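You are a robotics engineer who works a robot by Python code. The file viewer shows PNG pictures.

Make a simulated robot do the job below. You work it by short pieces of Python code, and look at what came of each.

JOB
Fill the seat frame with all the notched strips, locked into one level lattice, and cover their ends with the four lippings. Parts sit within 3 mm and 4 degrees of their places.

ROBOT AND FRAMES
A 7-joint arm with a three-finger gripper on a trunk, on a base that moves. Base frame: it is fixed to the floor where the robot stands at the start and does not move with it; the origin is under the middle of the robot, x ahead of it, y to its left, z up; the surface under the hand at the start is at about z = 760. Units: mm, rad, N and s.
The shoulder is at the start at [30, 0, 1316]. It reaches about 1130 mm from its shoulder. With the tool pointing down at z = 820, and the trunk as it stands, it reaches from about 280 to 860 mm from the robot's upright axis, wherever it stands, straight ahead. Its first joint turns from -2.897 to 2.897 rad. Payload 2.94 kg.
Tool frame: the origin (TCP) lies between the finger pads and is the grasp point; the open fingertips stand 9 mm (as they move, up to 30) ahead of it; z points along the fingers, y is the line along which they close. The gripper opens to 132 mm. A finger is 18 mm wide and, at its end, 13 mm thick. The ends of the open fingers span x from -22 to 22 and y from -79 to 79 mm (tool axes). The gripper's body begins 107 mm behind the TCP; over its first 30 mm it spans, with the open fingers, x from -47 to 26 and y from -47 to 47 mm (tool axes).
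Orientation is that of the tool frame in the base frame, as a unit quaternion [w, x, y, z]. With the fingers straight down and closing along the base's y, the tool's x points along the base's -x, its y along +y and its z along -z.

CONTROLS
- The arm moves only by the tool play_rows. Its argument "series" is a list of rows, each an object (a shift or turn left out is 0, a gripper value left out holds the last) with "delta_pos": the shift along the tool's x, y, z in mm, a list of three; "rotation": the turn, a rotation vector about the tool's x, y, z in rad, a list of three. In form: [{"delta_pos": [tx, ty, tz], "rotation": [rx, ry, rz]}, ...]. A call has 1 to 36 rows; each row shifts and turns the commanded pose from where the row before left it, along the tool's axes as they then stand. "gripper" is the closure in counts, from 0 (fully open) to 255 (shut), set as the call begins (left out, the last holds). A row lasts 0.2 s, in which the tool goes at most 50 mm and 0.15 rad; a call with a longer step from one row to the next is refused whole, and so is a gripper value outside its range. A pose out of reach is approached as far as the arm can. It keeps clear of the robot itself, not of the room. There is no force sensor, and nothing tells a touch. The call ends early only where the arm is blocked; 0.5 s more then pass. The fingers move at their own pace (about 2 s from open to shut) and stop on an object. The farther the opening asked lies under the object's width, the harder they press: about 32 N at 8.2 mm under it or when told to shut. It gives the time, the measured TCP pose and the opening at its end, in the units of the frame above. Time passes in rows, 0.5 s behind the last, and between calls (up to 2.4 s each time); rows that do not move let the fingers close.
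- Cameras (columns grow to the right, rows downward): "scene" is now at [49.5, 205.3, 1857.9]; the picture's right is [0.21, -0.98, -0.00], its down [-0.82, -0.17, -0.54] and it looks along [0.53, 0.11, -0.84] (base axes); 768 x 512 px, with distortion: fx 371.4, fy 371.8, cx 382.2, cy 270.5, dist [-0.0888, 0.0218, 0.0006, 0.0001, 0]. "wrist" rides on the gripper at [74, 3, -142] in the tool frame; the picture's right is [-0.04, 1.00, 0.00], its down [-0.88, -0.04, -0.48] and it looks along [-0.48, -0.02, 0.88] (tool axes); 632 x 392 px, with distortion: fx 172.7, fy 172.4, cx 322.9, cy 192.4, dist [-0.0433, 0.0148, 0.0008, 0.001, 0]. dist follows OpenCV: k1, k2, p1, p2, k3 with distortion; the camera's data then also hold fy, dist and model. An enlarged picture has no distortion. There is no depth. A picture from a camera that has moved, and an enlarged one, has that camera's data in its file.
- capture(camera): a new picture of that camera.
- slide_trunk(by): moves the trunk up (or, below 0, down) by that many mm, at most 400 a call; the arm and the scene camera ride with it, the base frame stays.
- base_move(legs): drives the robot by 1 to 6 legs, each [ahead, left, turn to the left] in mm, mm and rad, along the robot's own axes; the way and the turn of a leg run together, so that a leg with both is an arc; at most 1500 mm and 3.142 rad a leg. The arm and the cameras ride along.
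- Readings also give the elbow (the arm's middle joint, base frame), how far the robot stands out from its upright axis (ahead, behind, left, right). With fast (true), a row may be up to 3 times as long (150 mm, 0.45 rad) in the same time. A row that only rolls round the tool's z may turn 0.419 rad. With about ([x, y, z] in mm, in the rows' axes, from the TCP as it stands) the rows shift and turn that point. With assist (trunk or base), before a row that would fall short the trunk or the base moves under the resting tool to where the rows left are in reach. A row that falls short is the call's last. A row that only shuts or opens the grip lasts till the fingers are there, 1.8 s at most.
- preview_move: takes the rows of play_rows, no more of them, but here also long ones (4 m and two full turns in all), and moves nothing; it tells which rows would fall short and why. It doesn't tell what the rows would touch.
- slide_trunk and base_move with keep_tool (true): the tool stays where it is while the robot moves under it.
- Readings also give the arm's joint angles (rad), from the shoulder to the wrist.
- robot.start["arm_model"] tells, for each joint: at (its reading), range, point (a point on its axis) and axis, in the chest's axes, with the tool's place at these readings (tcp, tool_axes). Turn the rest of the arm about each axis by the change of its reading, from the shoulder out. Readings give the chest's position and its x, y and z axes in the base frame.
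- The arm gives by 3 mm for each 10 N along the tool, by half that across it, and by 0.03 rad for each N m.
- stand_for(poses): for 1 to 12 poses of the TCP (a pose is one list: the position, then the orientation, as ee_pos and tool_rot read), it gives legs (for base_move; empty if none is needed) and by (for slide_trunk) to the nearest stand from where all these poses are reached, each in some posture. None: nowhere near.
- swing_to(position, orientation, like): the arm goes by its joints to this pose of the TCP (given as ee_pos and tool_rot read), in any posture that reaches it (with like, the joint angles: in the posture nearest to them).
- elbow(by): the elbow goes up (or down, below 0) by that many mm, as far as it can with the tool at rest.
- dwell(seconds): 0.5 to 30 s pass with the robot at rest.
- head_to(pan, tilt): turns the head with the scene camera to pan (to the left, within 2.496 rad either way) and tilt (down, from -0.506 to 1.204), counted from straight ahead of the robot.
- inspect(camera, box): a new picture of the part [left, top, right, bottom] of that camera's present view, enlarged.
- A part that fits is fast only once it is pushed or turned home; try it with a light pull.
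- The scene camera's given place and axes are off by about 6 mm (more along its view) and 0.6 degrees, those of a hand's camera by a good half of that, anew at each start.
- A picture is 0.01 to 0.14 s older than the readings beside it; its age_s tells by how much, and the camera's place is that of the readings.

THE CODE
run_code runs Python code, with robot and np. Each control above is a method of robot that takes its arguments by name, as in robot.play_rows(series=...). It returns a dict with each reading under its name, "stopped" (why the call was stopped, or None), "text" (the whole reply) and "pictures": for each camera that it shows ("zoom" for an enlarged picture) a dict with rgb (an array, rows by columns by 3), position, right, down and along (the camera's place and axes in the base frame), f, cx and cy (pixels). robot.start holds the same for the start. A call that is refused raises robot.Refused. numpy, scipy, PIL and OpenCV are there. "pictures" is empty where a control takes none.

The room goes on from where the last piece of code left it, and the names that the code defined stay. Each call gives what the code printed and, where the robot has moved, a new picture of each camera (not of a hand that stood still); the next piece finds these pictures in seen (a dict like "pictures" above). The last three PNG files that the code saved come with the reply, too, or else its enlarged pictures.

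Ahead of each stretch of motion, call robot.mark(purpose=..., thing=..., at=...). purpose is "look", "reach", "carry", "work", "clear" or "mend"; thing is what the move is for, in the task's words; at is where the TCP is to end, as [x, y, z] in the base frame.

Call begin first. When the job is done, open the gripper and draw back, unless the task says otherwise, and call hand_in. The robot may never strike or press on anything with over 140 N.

Request:
begin()

```text
The code runs in /workdir/runs/start0.
t: 0.0
ee_pos: [523.1, -126.6, 1108.8]
tool_rot: [-0.002, 0.0, 1.0, 0.0]
finger_gap: 132.1
joint angles: [0.255, 0.168, 0.548, 1.756, 0.002, 0.667, -0.255]
elbow: [239.8, -52.4, 1677.1]
trunk travel left (down, up): [-380.0, 160.0]
robot x, y, heading: [0.2, -0.4, -0.0]
stands out: [585.0, 270.0, 289.0, 270.0]
chest position: [4.2, -0.0, 1315.8]
chest axes: [[1.0, 0.0, -0.0042], [0.0, 1.0, 0.0], [0.0042, 0.0, 1.0]]
head pan, tilt: [0.209, 0.993]
at 0 s; pictures: scene, wrist
```

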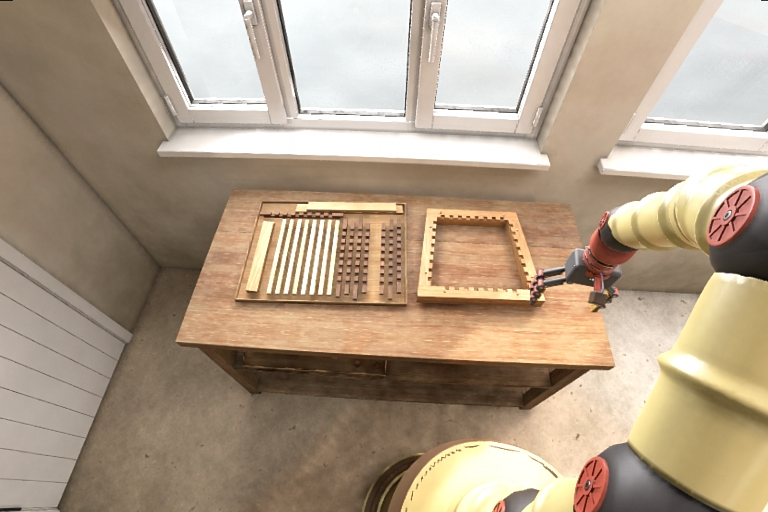

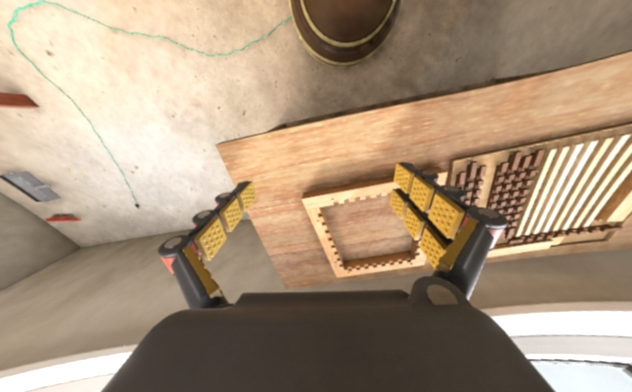

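```python
import json
s=robot.start
print({k:v for k,v in s.items() if k!='pictures'})
for k,p in s['pictures'].items(): print(k,{a:b for a,b in p.items() if a!='rgb'})
z1=robot.inspect(camera='scene',box=[225,190,425,315])
z2=robot.inspect(camera='scene',box=[400,195,560,315])
for z in (z1,z2):
    for k,p in z['pictures'].items(): print(k,p['rgb'].shape,{a:b for a,b in p.items() if a!='rgb'})
print(z1['text'])
```

```text
{'stopped': None, 'text': 't: 0.0\nee_pos: [523.1, -126.6, 1108.8]\ntool_rot: [-0.002, 0.0, 1.0, 0.0]\nfinger_gap: 132.1\njoint angles: [0.255, 0.168, 0.548, 1.756, 0.002, 0.667, -0.255]\nelbow: [239.8, -52.4, 1677.1]\ntrunk travel left (down, up): [-380.0, 160.0]\nrobot x, y, heading: [0.2, -0.4, -0.0]\nstands out: [585.0, 270.0, 289.0, 270.0]\nchest position: [4.2, -0.0, 1315.8]\nchest axes: [[1.0, 0.0, -0.0042], [0.0, 1.0, 0.0], [0.0042, 0.0, 1.0]]\nhead pan, tilt: [0.209, 0.993]', 't': 0.0, 'ee_pos': [523.1, -126.6, 1108.8], 'tool_rot': [-0.002, 0.0, 1.0, 0.0], 'finger_gap': 132.1, 'joint angles': [0.255, 0.168, 0.548, 1.756, 0.002, 0.667, -0.255], 'elbow': [239.8, -52.4, 1677.1], 'trunk travel left (down, up)': [-380.0, 160.0], 'robot x, y, heading': [0.2, -0.4, -0.0], 'stands out': [585.0, 270.0, 289.0, 270.0], 'chest position': [4.2, -0.0, 1315.8], 'chest axes': [[1.0, 0.0, -0.0042], [0.0, 1.0, 0.0], [0.0042, 0.0, 1.0]], 'head pan, tilt': [0.209, 0.993], 'arm_model': {'at': [0.25412, 0.16808, 0.54838, 1.7558, 0.00105, 0.66619, -0.25499], 'range': [[-2.86234, 2.86234], [-1.46608, 2.05949], [-0.45379, 1.65806], [0.03491, 2.56563], [-2.86234, 2.86234], [-2.00713, 2.00713], [-3.00197, 3.00197]], 'point': [[25.2, 0.0, -176.8], [24.5, 0.0, 1.2], [59.8, -9.5, 221.8], [231.7, -54.3, 363.8], [342.9, -83.0, 286.5], [512.4, -126.8, 67.0], [512.9, -126.8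, -3.0]], 'axis': [[0.0042, 0.0, -1.0], [0.2514, 0.9679, 0.0011], [0.2514, 0.9679, 0.0011], [0.2514, 0.9679, 0.0011], [0.6038, -0.1559, -0.7818], [0.2522, 0.9677, 0.0018], [0.0074, -0.0001, -1.0]], 'slides': [False, False, False, False, False, False, False], 'tcp': [514.3, -126.8, -201.0], 'tool_axes': [[-1.0, 0.0, -0.0074], [0.0, 1.0, -0.0001], [0.0074, -0.0001, -1.0]]}}
scene {'position': array([  49.5,  205.3, 1857.9]), 'right': array([ 2.083e-01, -9.781e-01, -8.000e-04]), 'down': array([-0.8216, -0.1745, -0.5428]), 'along': array([ 0.5307,  0.1137, -0.8399]), 'f': 371.4, 'cx': 382.2, 'cy': 270.5, 'fy': 371.8, 'dist': array([-0.0888,  0.0218,  0.0006,  0.0001,  0.    ]), 'model': 'radial', 'age_s': 0.123}
wrist {'position': array([ 449.3, -124.4, 1251.1]), 'right': array([ 0.0426,  0.9991, -0.0022]), 'down': array([ 0.8797, -0.0365,  0.4743]), 'along': array([ 0.4738, -0.0221, -0.8804]), 'f': 172.7, 'cx': 322.9, 'cy': 192.4, 'fy': 172.4, 'dist': array([-0.0433,  0.0148,  0.0008,  0.001 ,  0.    ]), 'model': 'radial', 'age_s': 0.108}
zoom (512, 768, 3) {'position': array([  49.5,  205.3, 1857.9]), 'right': array([ 2.083e-01, -9.781e-01, -8.000e-04]), 'down': array([-0.8216, -0.1745, -0.5428]), 'along': array([ 0.5307,  0.1137, -0.8399]), 'f': 1401.5, 'cx': 605.4, 'cy': 325.6, 'age_s': 0.123}
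zoom (512, 768, 3) {'position': array([  49.5,  205.3, 1857.9]), 'right': array([ 2.083e-01, -9.781e-01, -8.000e-04]), 'down': array([-0.8216, -0.1745, -0.5428]), 'along': array([ 0.5307,  0.1137, -0.8399]), 'f': 1551.1, 'cx': -33.5, 'cy': 322.7, 'age_s': 0.123}
3.77 times; it has an f, cx and cy of its own
at 0 s; pictures: 002_zoom.png, 003_zoom.png
```

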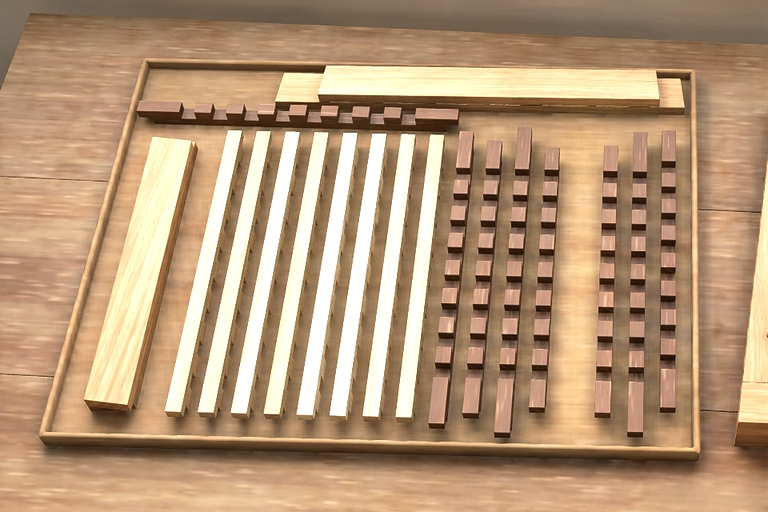

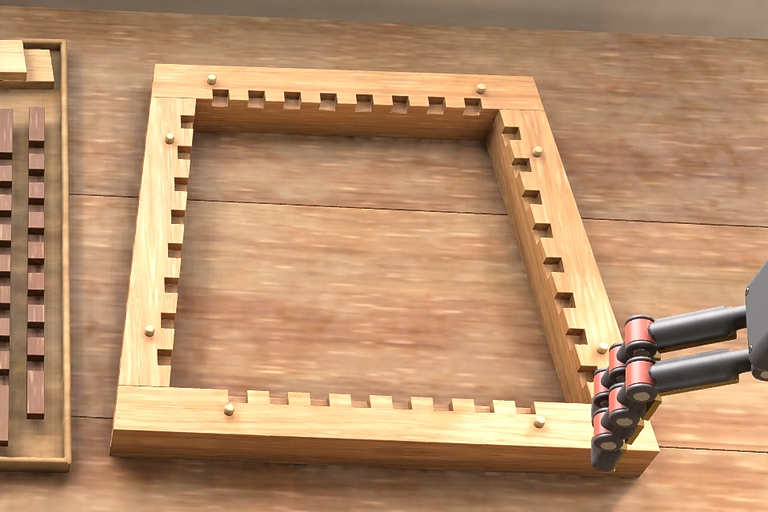

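```python
import cv2, os
from PIL import Image
Z={}
def zoom(name,box,cam='scene'):
    z=robot.inspect(camera=cam,box=box)['pictures']['zoom']; Z[name]=z; return z
zoom('a',[250,195,340,255]);zoom('b',[325,195,415,255]);zoom('c',[320,250,410,310])
print(os.listdir('.'))
```

```text
['now.json', '.link', '.new', '.mark', '.shown', 'printed.txt', 'pics']
at 0 s; pictures: 004_zoom.png, 005_zoom.png, 006_zoom.png
```

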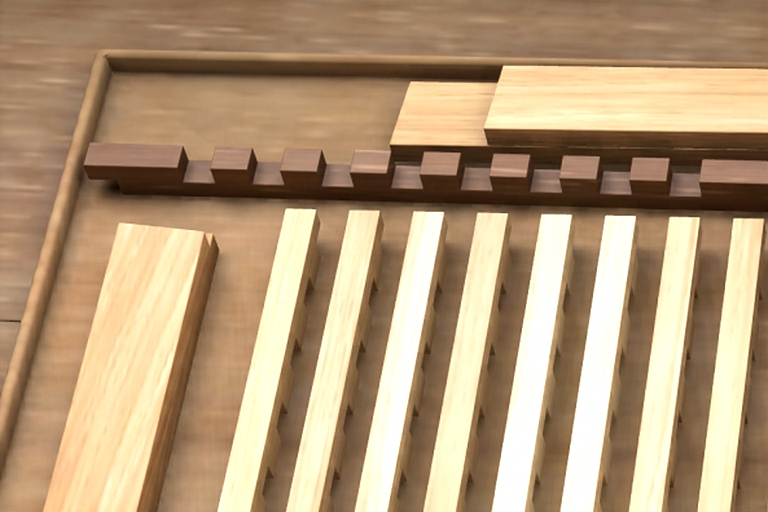

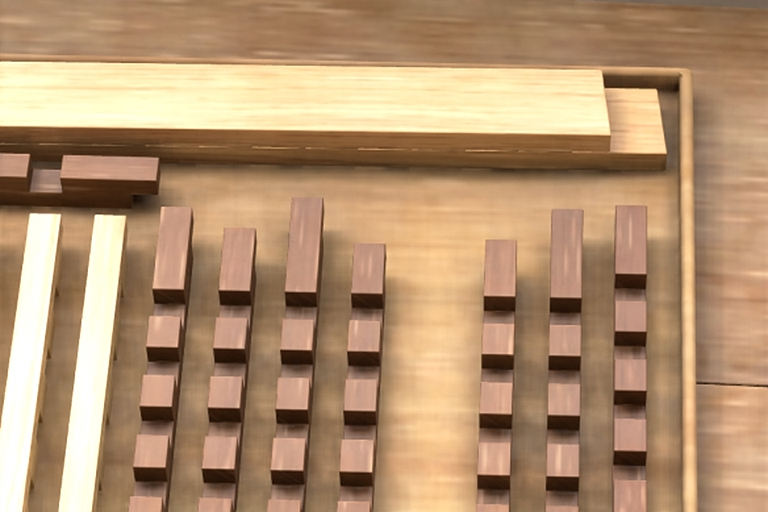

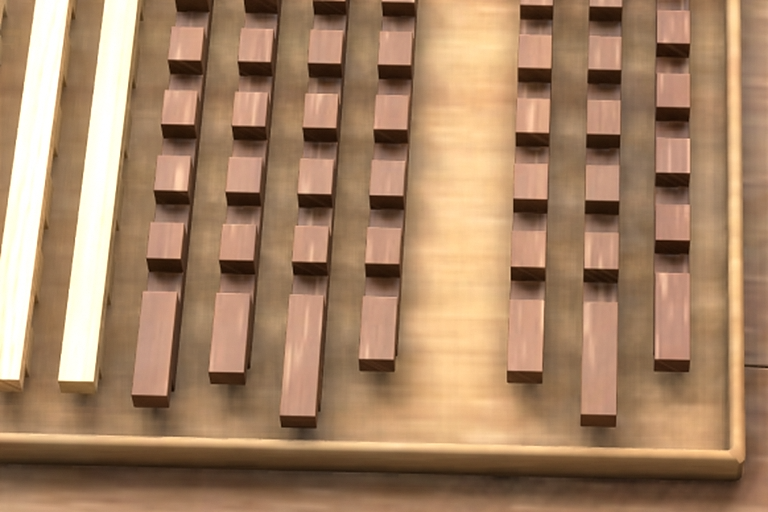

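```python
zoom('d',[232,250,322,310]);zoom('e',[410,200,482,248]);zoom('f',[410,262,482,310])
print(os.listdir('pics'))
```

```text
['001_scene.png', '007_zoom.json', '004_zoom.png', '008_zoom.png', '000_scene.png', '003_zoom.json', '005_zoom.png', '002_zoom.json', '000_wrist.json', '000_scene.json', '001_wrist.json', '007_zoom.png', '001_wrist.png', '008_zoom.json', '009_zoom.png', '000_wrist.png', '006_zoom.json', '006_zoom.png', '004_zoom.json', '003_zoom.png', '009_zoom.json', '002_zoom.png', '005_zoom.json', '001_scene.json']
at 0 s; pictures: 007_zoom.png, 008_zoom.png, 009_zoom.png
```

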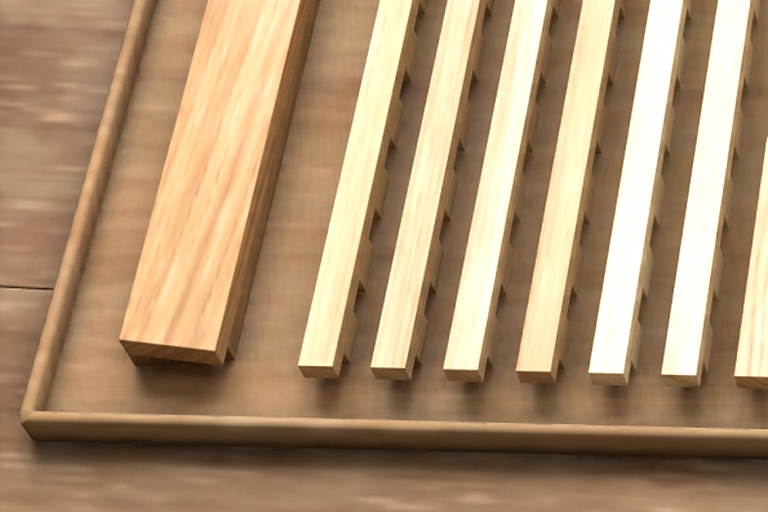

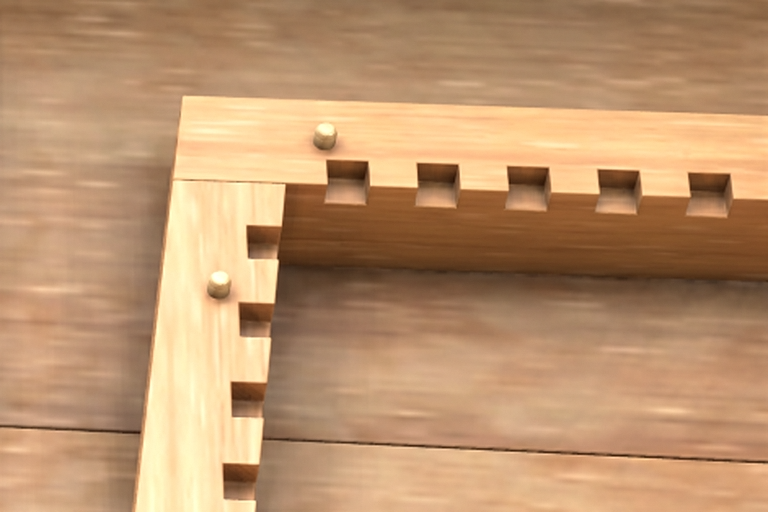

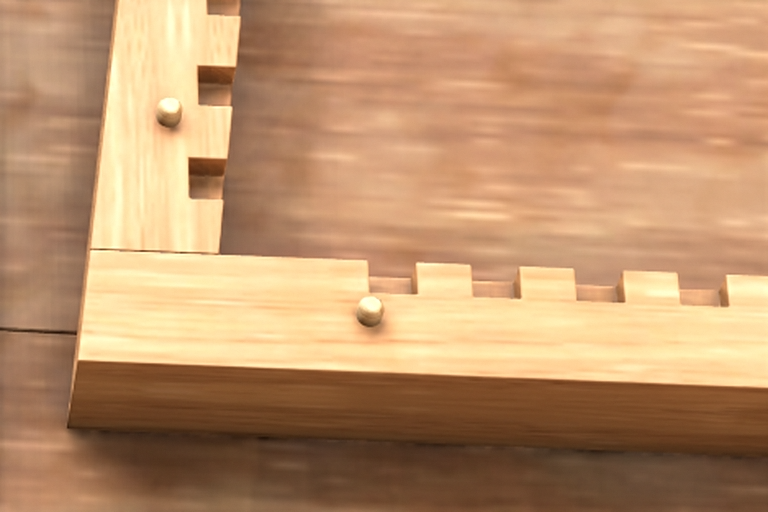

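```python
zoom('g',[470,200,542,248]);zoom('h',[475,255,556,309]);zoom('i',[280,190,340,230])
```

```text
at 0 s; pictures: 010_zoom.png, 011_zoom.png, 012_zoom.png
```

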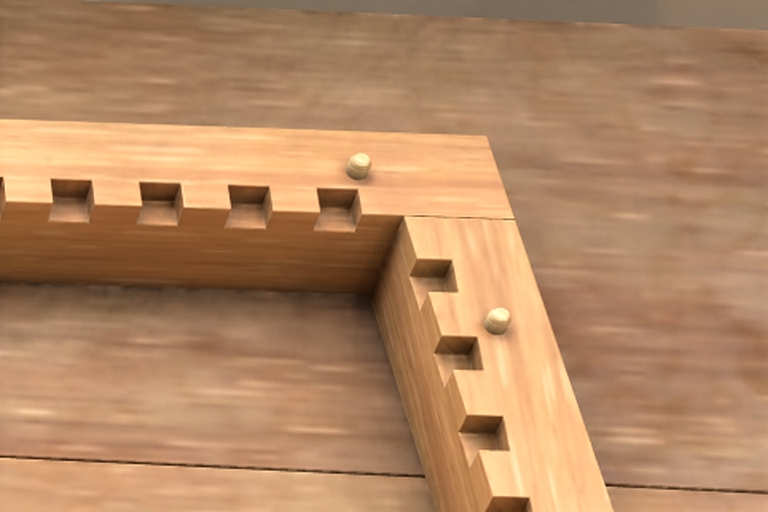

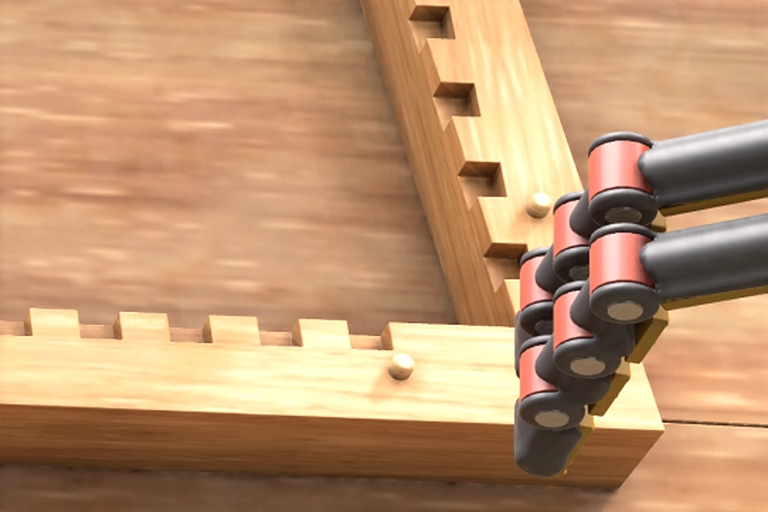

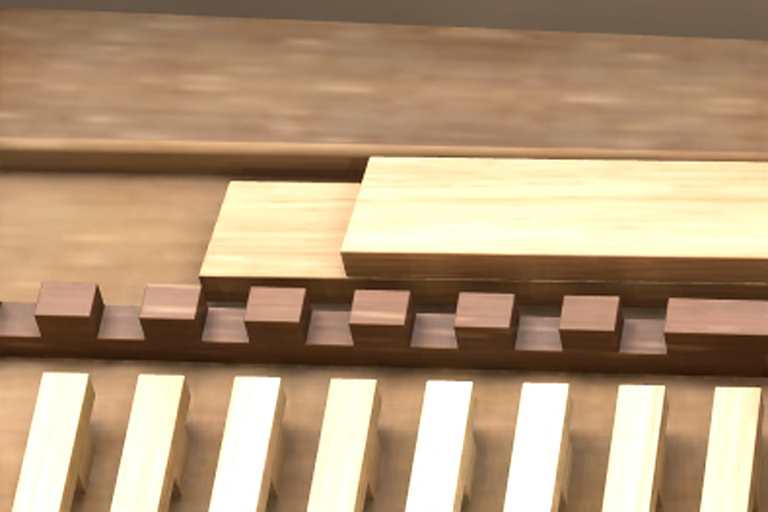

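```python
from scipy.spatial.transform import Rotation as Rot
from scipy.optimize import least_squares
np.set_printoptions(precision=2,suppress=True,linewidth=160)
def camR(p):
    R=np.array([p['right'],p['down'],p['along']],float)
    U,_,Vt=np.linalg.svd(R); return U@Vt
def proj(p,P):
    P=np.asarray(P,float); sh=P.shape[:-1]
    q=(P.reshape(-1,3)-p['position'])@camR(p).T
    x=q[:,0]/q[:,2]; y=q[:,1]/q[:,2]
    if p.get('dist') is not None:
        k1,k2,p1,p2,k3=p['dist']; r2=x*x+y*y; a=1+k1*r2+k2*r2**2+k3*r2**3
        x,y=x*a+2*p1*x*y+p2*(r2+2*x*x), y*a+p1*(r2+2*y*y)+2*p2*x*y
    return np.stack([p['f']*x+p['cx'],p.get('fy',p['f'])*y+p['cy']],-1).reshape(sh+(2,))
def ray(p,uv):
    uv=np.asarray(uv,float).reshape(-1,2)
    x=(uv[:,0]-p['cx'])/p['f']; y=(uv[:,1]-p['cy'])/p.get('fy',p['f'])
    if p.get('dist') is not None:
        k1,k2,p1,p2,k3=p['dist']; x0,y0=x.copy(),y.copy()
        for _ in range(40):
            r2=x*x+y*y; a=1+k1*r2+k2*r2**2+k3*r2**3
            x,y=(x0-2*p1*x*y-p2*(r2+2*x*x))/a,(y0-p1*(r2+2*y*y)-2*p2*x*y)/a
    d=np.stack([x,y,np.ones_like(x)],-1)@camR(p)
    return d/np.linalg.norm(d,axis=1,keepdims=True)
def bp(p,uv,z):
    d=ray(p,uv); t=(z-p['position'][2])/d[:,2]
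    r=p['position']+d*t[:,None]
    return r[0] if np.ndim(uv)==1 else r
def height(p,top,bot,zbot):
    B=bp(p,bot,zbot); d=ray(p,top)[0]; o=p['position']
    t=((B[:2]-o[:2])@d[:2])/(d[:2]@d[:2]); T=o+t*d
    return T,B
print(height(Z['f'],(79,361),(68,428),760))
print(height(Z['h'],(664,431),(617,489),760))
for nm,uv in [('e',(183,96)),('e',(174,180)),('e',(285,184)),('f',(220,254)),('f',(90,250)),('f',(79,361)),('g',(486,136)),('g',(515,219)),('g',(404,216)),('h',(664,431))]:
    print(nm,uv,bp(Z[nm],uv,800))
print('tray',bp(Z['d'],(33,440),760),bp(Z['c'],(742,478),760))
```

```text
(array([643.2 , 215.79, 803.63]), array([643.2 , 215.81, 760.  ]))
(array([ 710.48, -196.47,  804.68]), array([ 710.63, -196.22,  760.  ]))
e (183, 96) [1028.21  238.97  800.  ]
e (174, 180) [988.   236.37 800.  ]
e (285, 184) [994.34 197.52 800.  ]
f (220, 254) [692.13 178.71 800.  ]
f (90, 250) [685.12 218.7  800.  ]
f (79, 361) [645.24 215.82 800.  ]
g (486, 136) [1083.45  -97.1   800.  ]
g (515, 219) [1045.04 -107.94  800.  ]
g (404, 216) [1038.15  -68.64  800.  ]
h (664, 431) [ 713.41 -198.25  800.  ]
tray [517.14 812.71 760.  ] [622.78 244.29 760.  ]
at 0 s; pictures: none, as the robot has not moved
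```

```python
def ortho(pics,c,ang,z,wx,wy,s=2.0,grid=50):
    # picture up = local x (ahead), picture left = local y
    H=int(wx*s);W=int(wy*s)
    lx=(H/2-np.arange(H)-.5)/s; ly=(W/2-np.arange(W)-.5)/s
    LX,LY=np.meshgrid(lx,ly,indexing='ij')
    ca,sa=np.cos(ang),np.sin(ang)
    P=np.stack([c[0]+ca*LX-sa*LY,c[1]+sa*LX+ca*LY,np.full_like(LX,z)],-1)
    out=np.zeros((H,W,3),np.uint8)
    for p in pics:
        uv=proj(p,P).astype(np.float32); h,w=p['rgb'].shape[:2]
        m=(uv[...,0]>0)&(uv[...,0]<w-1)&(uv[...,1]>0)&(uv[...,1]<h-1)&(((P-p['position'])@p['along'])>0)
        im=cv2.remap(np.ascontiguousarray(p['rgb']),uv[...,0],uv[...,1],cv2.INTER_CUBIC)
        out[m]=im[m]
    if grid:
        for g in range(-1000,1001,grid):
            r=int(round(H/2-g*s-.5)); cc=int(round(W/2-g*s-.5))
            if 0<=r<H:
                cv2.line(out,(0,r),(12,r),(0,0,255),1); cv2.putText(out,str(g),(14,r+4),0,.4,(0,0,255),1)
            if 0<=cc<W:
                cv2.line(out,(cc,0),(cc,12),(0,0,255),1); cv2.putText(out,str(g),(cc-10,24),0,.4,(0,0,255),1)
    return out
def save(im,n): Image.fromarray(im).save(n)
Z['F']=z2['pictures']['zoom'];Z['T']=z1['pictures']['zoom']
A0=np.radians(9.4)
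save(ortho([Z[k] for k in 'Fefgh'],(862,39),A0,804,440,460,2.2),'o1.png')
save(ortho([Z[k] for k in 'Tabcd'],(780,560),np.radians(10.5),782,480,640,1.8),'o2.png')
```

```text
at 0 s; pictures: o1.png, o2.png
```

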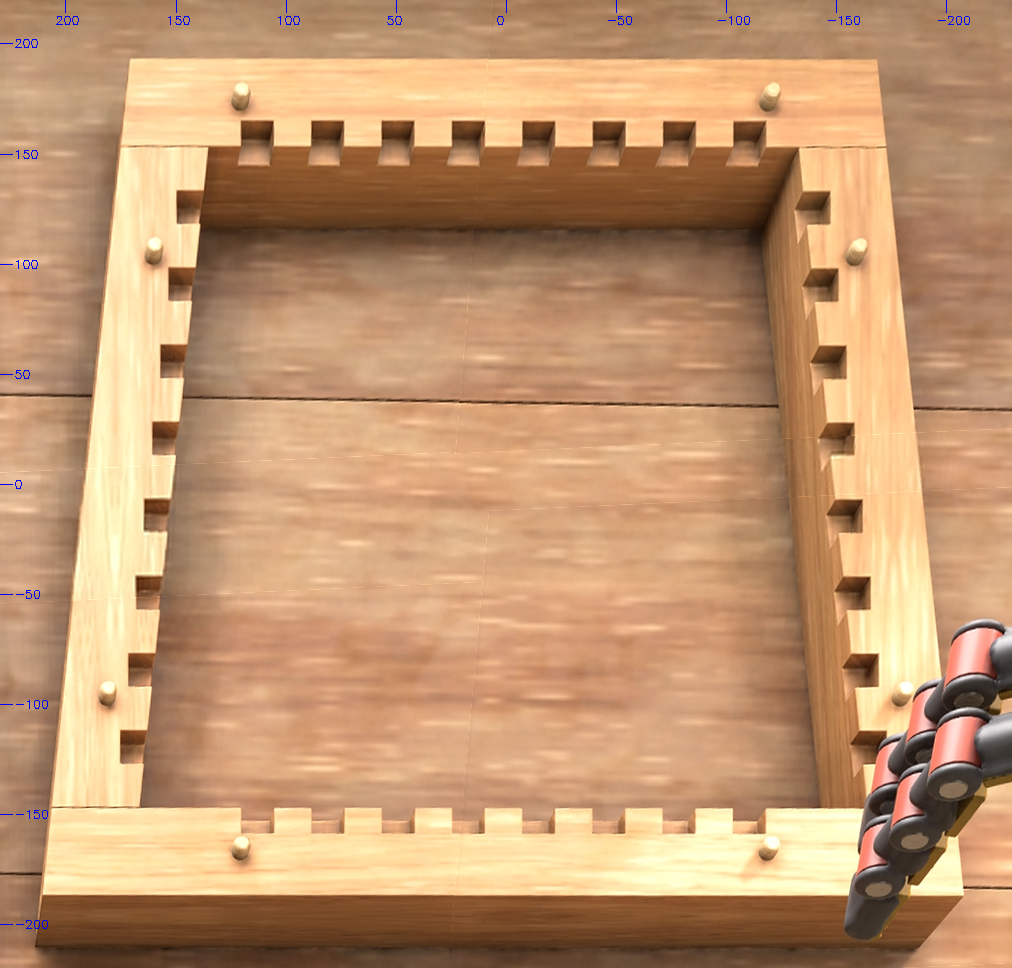

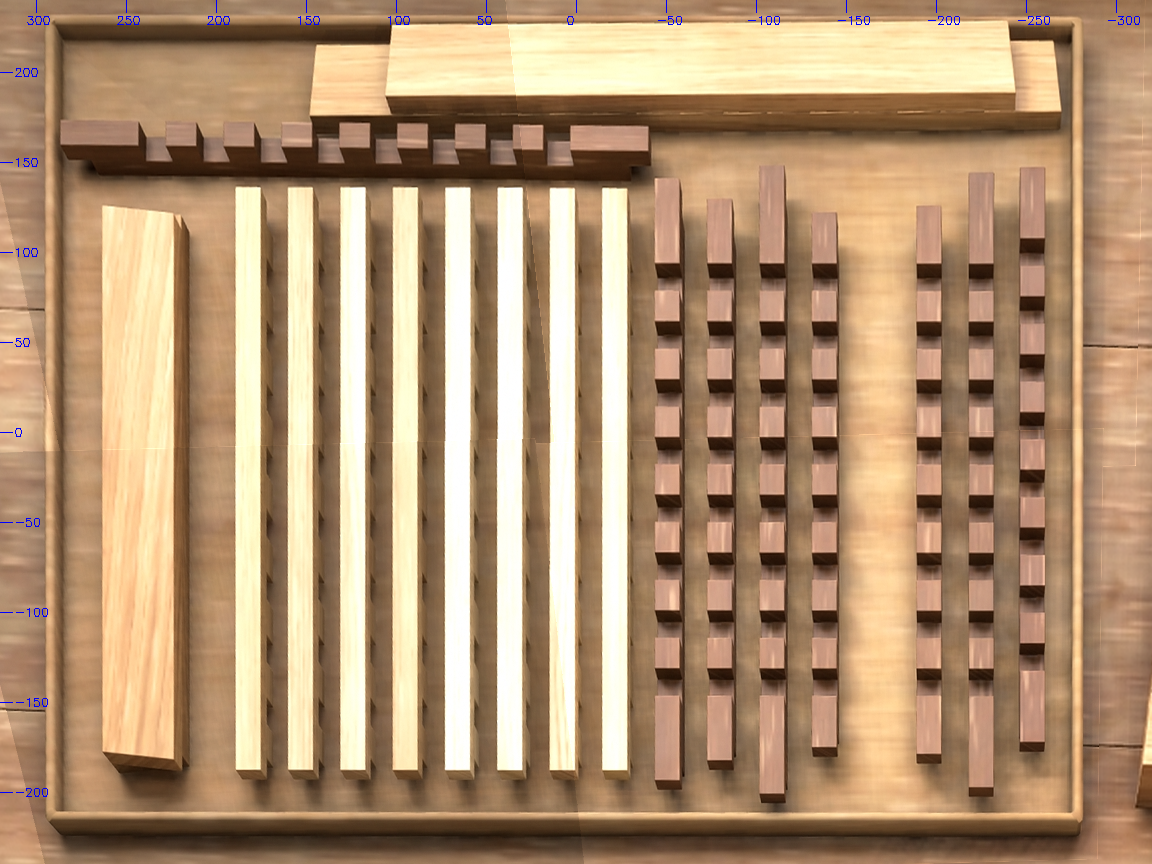

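```python
def plane_view(pics,O,U,V,wu,wv,s=8,grid=5):
    # picture right = U, picture up = V, centred on O
    W=int(wu*s);H=int(wv*s)
    a=(np.arange(W)+.5-W/2)/s; b=(H/2-np.arange(H)-.5)/s
    B,A=np.meshgrid(b,a,indexing='ij')
    P=np.asarray(O,float)+A[...,None]*np.asarray(U,float)+B[...,None]*np.asarray(V,float)
    out=np.zeros((H,W,3),np.uint8)
    for p in pics:
        uv=proj(p,P).astype(np.float32); h,w=p['rgb'].shape[:2]
        m=(uv[...,0]>1)&(uv[...,0]<w-2)&(uv[...,1]>1)&(uv[...,1]<h-2)
        im=cv2.remap(np.ascontiguousarray(p['rgb']),uv[...,0],uv[...,1],cv2.INTER_CUBIC); out[m]=im[m]
    if grid:
        for g in range(-500,501,grid):
            r=int(round(H/2-g*s-.5)); cc=int(round(W/2+g*s-.5))
            if 0<=r<H:
                cv2.line(out,(0,r),(12,r),(0,0,255),1); cv2.putText(out,str(g),(14,r+4),0,.4,(0,0,255),1)
            if 0<=cc<W:
                cv2.line(out,(cc,0),(cc,12),(0,0,255),1); cv2.putText(out,str(g),(cc-10,24),0,.4,(0,0,255),1)
    return out
def ax(a): return np.array([np.cos(a),np.sin(a),0]),np.array([-np.sin(a),np.cos(a),0])
EZ=np.array([0,0,1.])
tx,ty=ax(np.radians(10.5)); fx,fy=ax(A0)
TC=np.array([780,560,782.]); FC=np.array([862,39,804.])
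zoom('j',[255,200,305,230]); zoom('k',[430,205,480,235])
i1=plane_view([Z['j']],TC+tx*159.2+ty*235,-ty,EZ,120,60,8)
i2=plane_view([Z['k']],FC+fx*153.5+fy*70-EZ*15,-fy,EZ,120,70,8)
save(np.vstack([cv2.convertScaleAbs(i1,alpha=1.6),i2]),'o1.png')
# table edges
p=s['pictures']['scene']
for uv in [(177,341),(614,365),(233,190),(573,204)]:
    q=bp(p,uv,760); print(q,q@tx,q@ty)
print(TC@tx,TC@ty,FC@tx,FC@ty)
```

```text
[342.05 944.33 760.  ] 508.41205851222156 866.1802554711968
[ 550.7  -427.29  760.  ] 463.6082634605719 -520.4881606008455
[1005.61 1048.19  760.  ] 1179.7932870831582 847.3820077053648
[1222.9  -343.08  760.  ] 1139.9004988504269 -560.1914527459676
868.9907221754871 408.47903835193955 854.6729158143227 -118.7400815792369
at 0 s; pictures: o1.png
```

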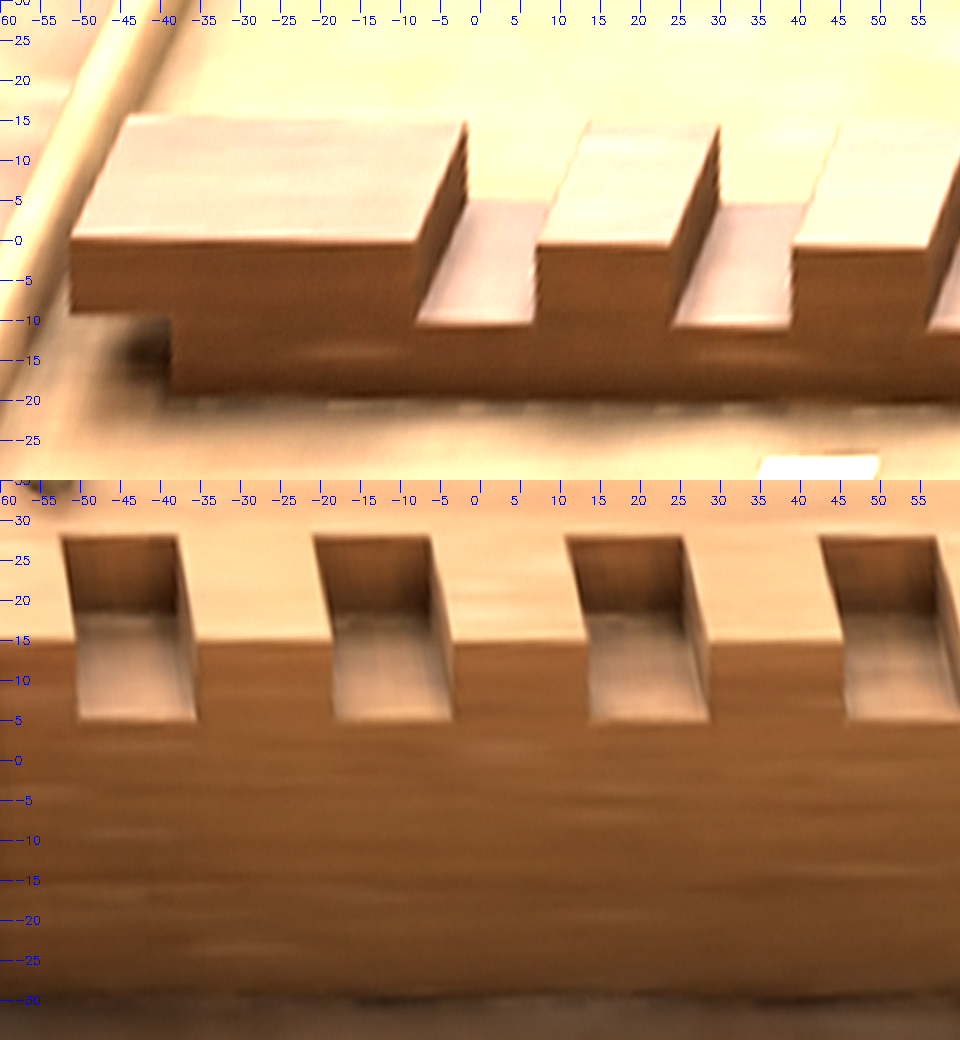

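```python
ux,uy=ax(np.radians(8.65))
for uv in [(177,341),(614,365)]:
    q=bp(p,uv,760); print(q@ux,q@uy)
zl=zoom('l',[200,330,620,512])
for uv in [(254,393),(524,409)]:
    q=bp(p,uv,0); print('leg',q@ux,q@uy)
am=s['arm_model']; pts=np.array(am['point'])
print([np.linalg.norm(pts[i+1]-pts[i]) for i in range(6)],np.linalg.norm(np.array(am['tcp'])-pts[5]))
def Rdown(a):
    # tool x points along angle a (base), fingers down
    x=np.array([np.cos(a),np.sin(a),0]); z=-EZ; return np.stack([x,np.cross(z,x),z],1)
def quat(R):
    q=Rot.from_matrix(R).as_quat(); return [q[3],q[0],q[1],q[2]]
def pose(P,a): return [float(v) for v in list(P)+quat(Rdown(a))]
aT=np.radians(10.5)
L={'d0':pose(TC+tx*166+ty*123+EZ*15,aT+np.pi/2),'backlip':pose(TC+tx*203-ty*68+EZ*15,aT+np.pi/2),'leftlip':pose(TC-tx*30+ty*243+EZ*15,aT+np.pi),
'fardark':pose(FC+fx*126+EZ*30,A0+np.pi/2),'farlip':pose(FC+fx*173+EZ*40,A0+np.pi/2),'rightlip':pose(FC-fy*170+EZ*40,A0+np.pi),'rightpale':pose(FC-fy*112+EZ*40,A0+np.pi),'leftpale':pose(TC-tx*26+ty*182+EZ*15,aT+np.pi)}
for k,v in L.items(): print(k,np.array(v[:3])@ux,np.array(v[:3])@uy)
print(robot.stand_for(poses=list(L.values())))
print(robot.stand_for(poses=[L[k] for k in ('d0','fardark','rightpale','leftpale')]))
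```

```text
480.18417749549013 882.1418320722364
480.16952574806373 -505.2502091216371
leg 515.1579186695551 863.8432322989663
leg 514.2917731716542 -472.54287071105574
[np.float64(178.00137639917284), np.float64(223.60836299208492), np.float64(227.42174478268342), np.float64(138.43561680434698), np.float64(280.7649194611036), np.float64(70.00178569150933)] 268.0067349899998
d0 1017.2935249331374 564.6146007020635
backlip 1060.4402887519602 374.9086261731555
leftlip 817.5217285395478 678.2245886682547
fardark 984.0499226373815 -89.43751196889563
farlip 1031.0458960333597 -88.82230097704245
rightlip 860.2859486101852 -261.0722366984662
rightpale 859.5267520670471 -203.07720569917382
leftpale 823.4889054570281 617.3855157000093
{'stopped': None, 'text': 'legs: None\nby: None', 'legs': None, 'by': None, 'pictures': {}}
{'stopped': None, 'text': 'legs: None\nby: None', 'legs': None, 'by': None, 'pictures': {}}
at 0 s; pictures: scene, wrist, 015_zoom.png
```

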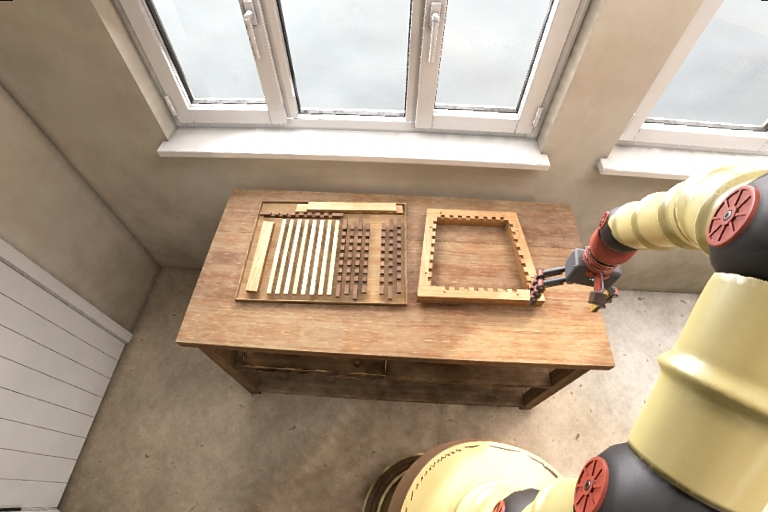

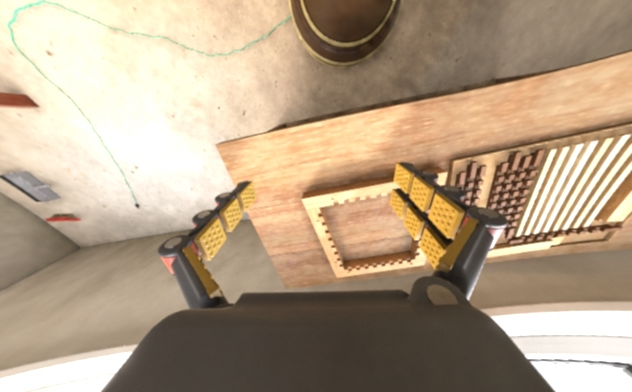

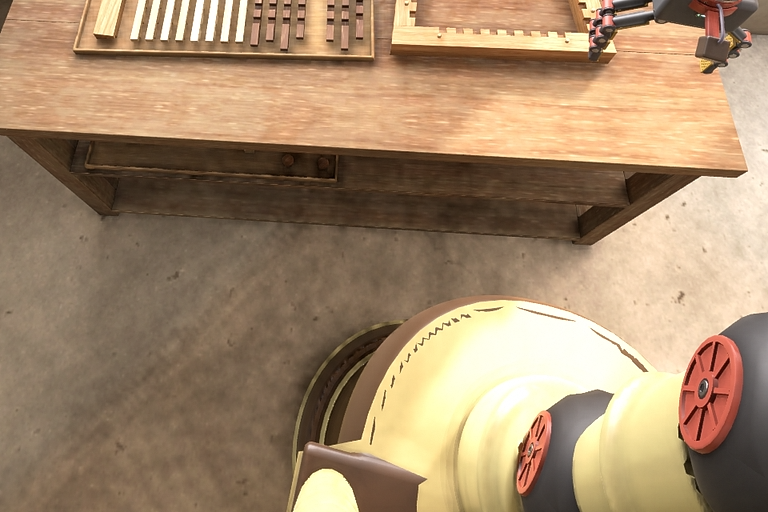

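```python
import time
t0=time.time()
zoom('m',[215,335,395,420]); zoom('n',[470,345,620,430]); z=zoom('o',[340,380,600,512]); print(time.time()-t0)
im=z['rgb'].copy()
th=np.linspace(0,2*np.pi,400)
for r,zz,col in [(270,0,(255,0,0)),(270,150,(0,255,0)),(270,300,(0,0,255)),(180,1000,(255,0,255)),(150,1100,(0,255,255))]:
    uv=proj(z,np.stack([r*np.cos(th),r*np.sin(th),np.full_like(th,zz)],1))
    cv2.polylines(im,[np.int32(uv)],False,col,1)
save(Z['m']['rgb'],'o1.png');save(Z['n']['rgb'],'o2.png');save(im,'o3.png')
for zz in (800,900,1000):
    print(zz,[ (bp(p,uv,zz)@ux).round() for uv in [(160,152),(550,165)]])
```

```text
3.0064609050750732
800 [np.float64(1337.0), np.float64(1341.0)]
900 [np.float64(1219.0), np.float64(1222.0)]
1000 [np.float64(1100.0), np.float64(1102.0)]
at 0 s; pictures: o1.png, o2.png, o3.png
```

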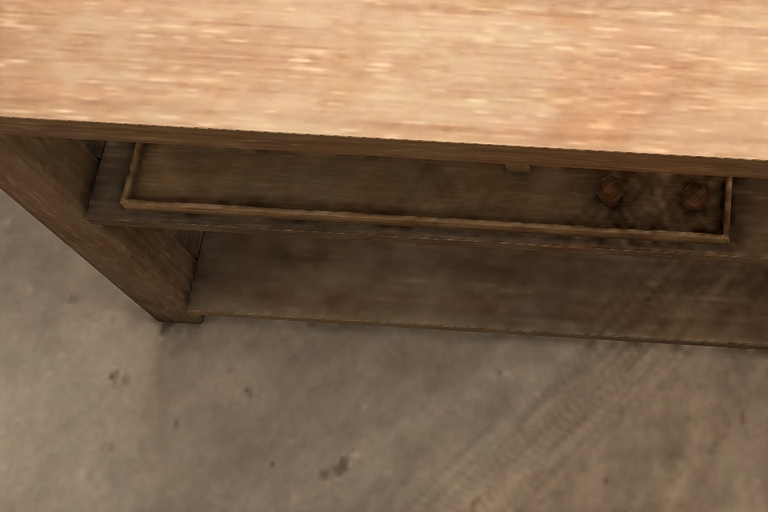

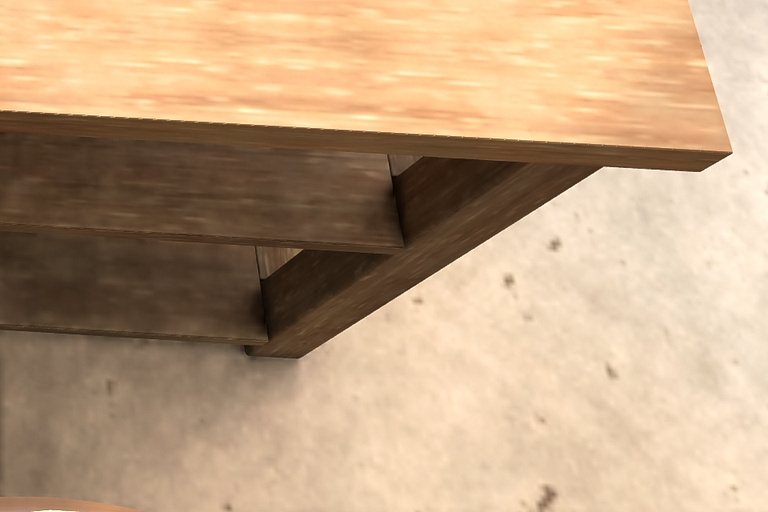

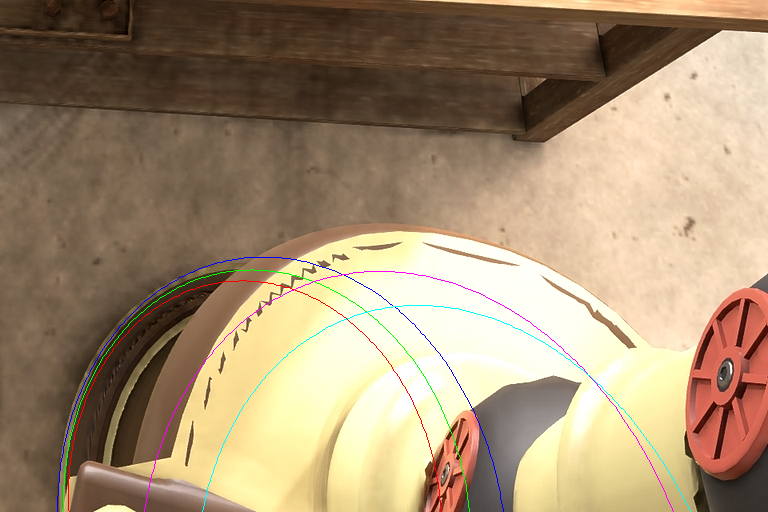

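```python
P=[(133,465),(150,400),(185,330),(240,272),(300,240),(385,224),(450,229),(520,252),(590,293),(645,347)]
def res(v):
    q=bp(z,P,v[0]); return np.hypot(q[:,0]-v[2],q[:,1])-v[1]
r=least_squares(res,[1000,200,0]); print(r.x,r.fun)
# arm model
AM={k:np.array(v) for k,v in am.items()}
def fk(q):
    T=np.eye(4)
    for i in range(7):
        a=AM['axis'][i]/np.linalg.norm(AM['axis'][i]); R=Rot.from_rotvec(a*(q[i]-AM['at'][i])).as_matrix()
        M=np.eye(4);M[:3,:3]=R;M[:3,3]=AM['point'][i]-R@AM['point'][i];T=T@M
    return T[:3,:3]@AM['tcp']+T[:3,3],T[:3,:3]@AM['tool_axes'].T
def ik(P,R,q0):
    def f(q):
        a,b=fk(q); return np.r_[a-P,300*Rot.from_matrix(b@R.T).as_rotvec(),0.3*(q-q0)]
    r=least_squares(f,np.clip(q0,AM['range'][:,0]+1e-3,AM['range'][:,1]-1e-3),bounds=(AM['range'][:,0],AM['range'][:,1])); return r.x,np.linalg.norm(r.fun[:6])
for dz in (-100,-150,-200,-250):
    for rr in (520,650,850,875,885):
        q,e=ik(np.array([rr,0,830-1316-dz]),Rdown(np.pi),AM['at']); print(dz,rr,q,round(e,1))
```

```text
[1057.08  196.14   10.29] [-2.15  0.13  2.14  2.   -0.04 -1.84 -1.37 -0.54  1.38  0.31]
-100 520 [ 0.    0.45  0.71  1.65 -0.    0.34  0.  ] 0.0
-100 650 [ 0.    0.7   0.53  1.35 -0.    0.57 -0.  ] 0.0
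-100 850 [ 0.    1.34  0.09  0.66 -0.    1.06 -0.  ] 0.0
-100 875 [ 0.    1.53 -0.05  0.46 -0.    1.21 -0.  ] 0.0
-100 885 [ 0.    1.71 -0.18  0.28 -0.    1.33 -0.  ] 2.2
-150 520 [ 0.    0.35  0.67  1.7  -0.    0.42 -0.  ] 0.0
-150 650 [ 0.    0.62  0.51  1.38 -0.    0.63 -0.  ] 0.0
-150 850 [ 0.    1.25  0.1   0.7  -0.    1.1  -0.  ] 0.0
-150 875 [ 0.    1.42 -0.02  0.52 -0.    1.22 -0.  ] 0.0
-150 885 [ 0.    1.55 -0.11  0.39 -0.    1.32 -0.  ] 0.0
-200 520 [ 0.    0.27  0.63  1.74 -0.    0.5  -0.  ] 0.0
-200 650 [ 0.    0.55  0.49  1.41 -0.    0.7  -0.  ] 0.0
-200 850 [ 0.    1.18  0.1   0.72 -0.    1.15 -0.  ] 0.0
-200 875 [ 0.    1.34 -0.01  0.55 -0.    1.26 -0.  ] 0.0
-200 885 [ 0.    1.45 -0.08  0.44 -0.    1.34 -0.  ] 0.0
-250 520 [ 0.    0.2   0.59  1.77 -0.    0.6  -0.  ] 0.0
-250 650 [ 0.    0.48  0.46  1.43 -0.    0.77 -0.  ] 0.0
-250 850 [ 0.    1.12  0.09  0.72 -0.    1.21 -0.  ] 0.0
-250 875 [ 0.    1.28 -0.01  0.55 -0.    1.32 -0.  ] 0.0
-250 885 [ 0.    1.39 -0.08  0.43 -0.    1.4  -0.  ] 0.0
at 0 s; pictures: none, as the robot has not moved
```

```python
P=[(108,430),(120,392),(150,345),(185,318)]
def res(v):
    q=bp(z,P,v[0]); return np.hypot(q[:,0],q[:,1])-v[1]
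print(least_squares(res,[300,200]).x)
D=212*ux+205*uy
ST=dict(s)
def upd(r):
    global ST
    for k,v in r.items():
        if k!='pictures': ST[k]=v
    if r.get('stopped'): print('STOPPED',r['stopped'])
    return r
robot.mark(purpose='reach',thing='notched strips',at=[523+D[0],-127+D[1],1109])
r=upd(robot.base_move(legs=[[float(D[0]),float(D[1]),0]])); print(r['text'])
```

```text
[386.71 223.81]
t: 2.6
ee_pos: [703.8, 108.8, 1108.4]
tool_rot: [-0.003, 0.0, 1.0, 0.0]
finger_gap: 132.1
joint angles: [0.253, 0.169, 0.548, 1.754, 0.0, 0.667, -0.253]
elbow: [419.1, 178.9, 1677.9]
trunk travel left (down, up): [-380.0, 160.0]
robot x, y, heading: [179.7, 232.7, 0.001]
stands out: [586.0, 277.0, 289.0, 270.0]
chest position: [186.0, 235.7, 1315.1]
chest axes: [[1.0, 0.0005, -0.0046], [-0.0005, 1.0, -0.0004], [0.0046, 0.0005, 1.0]]
head pan, tilt: [0.209, 0.993]
at 3 s; pictures: scene, wrist
```

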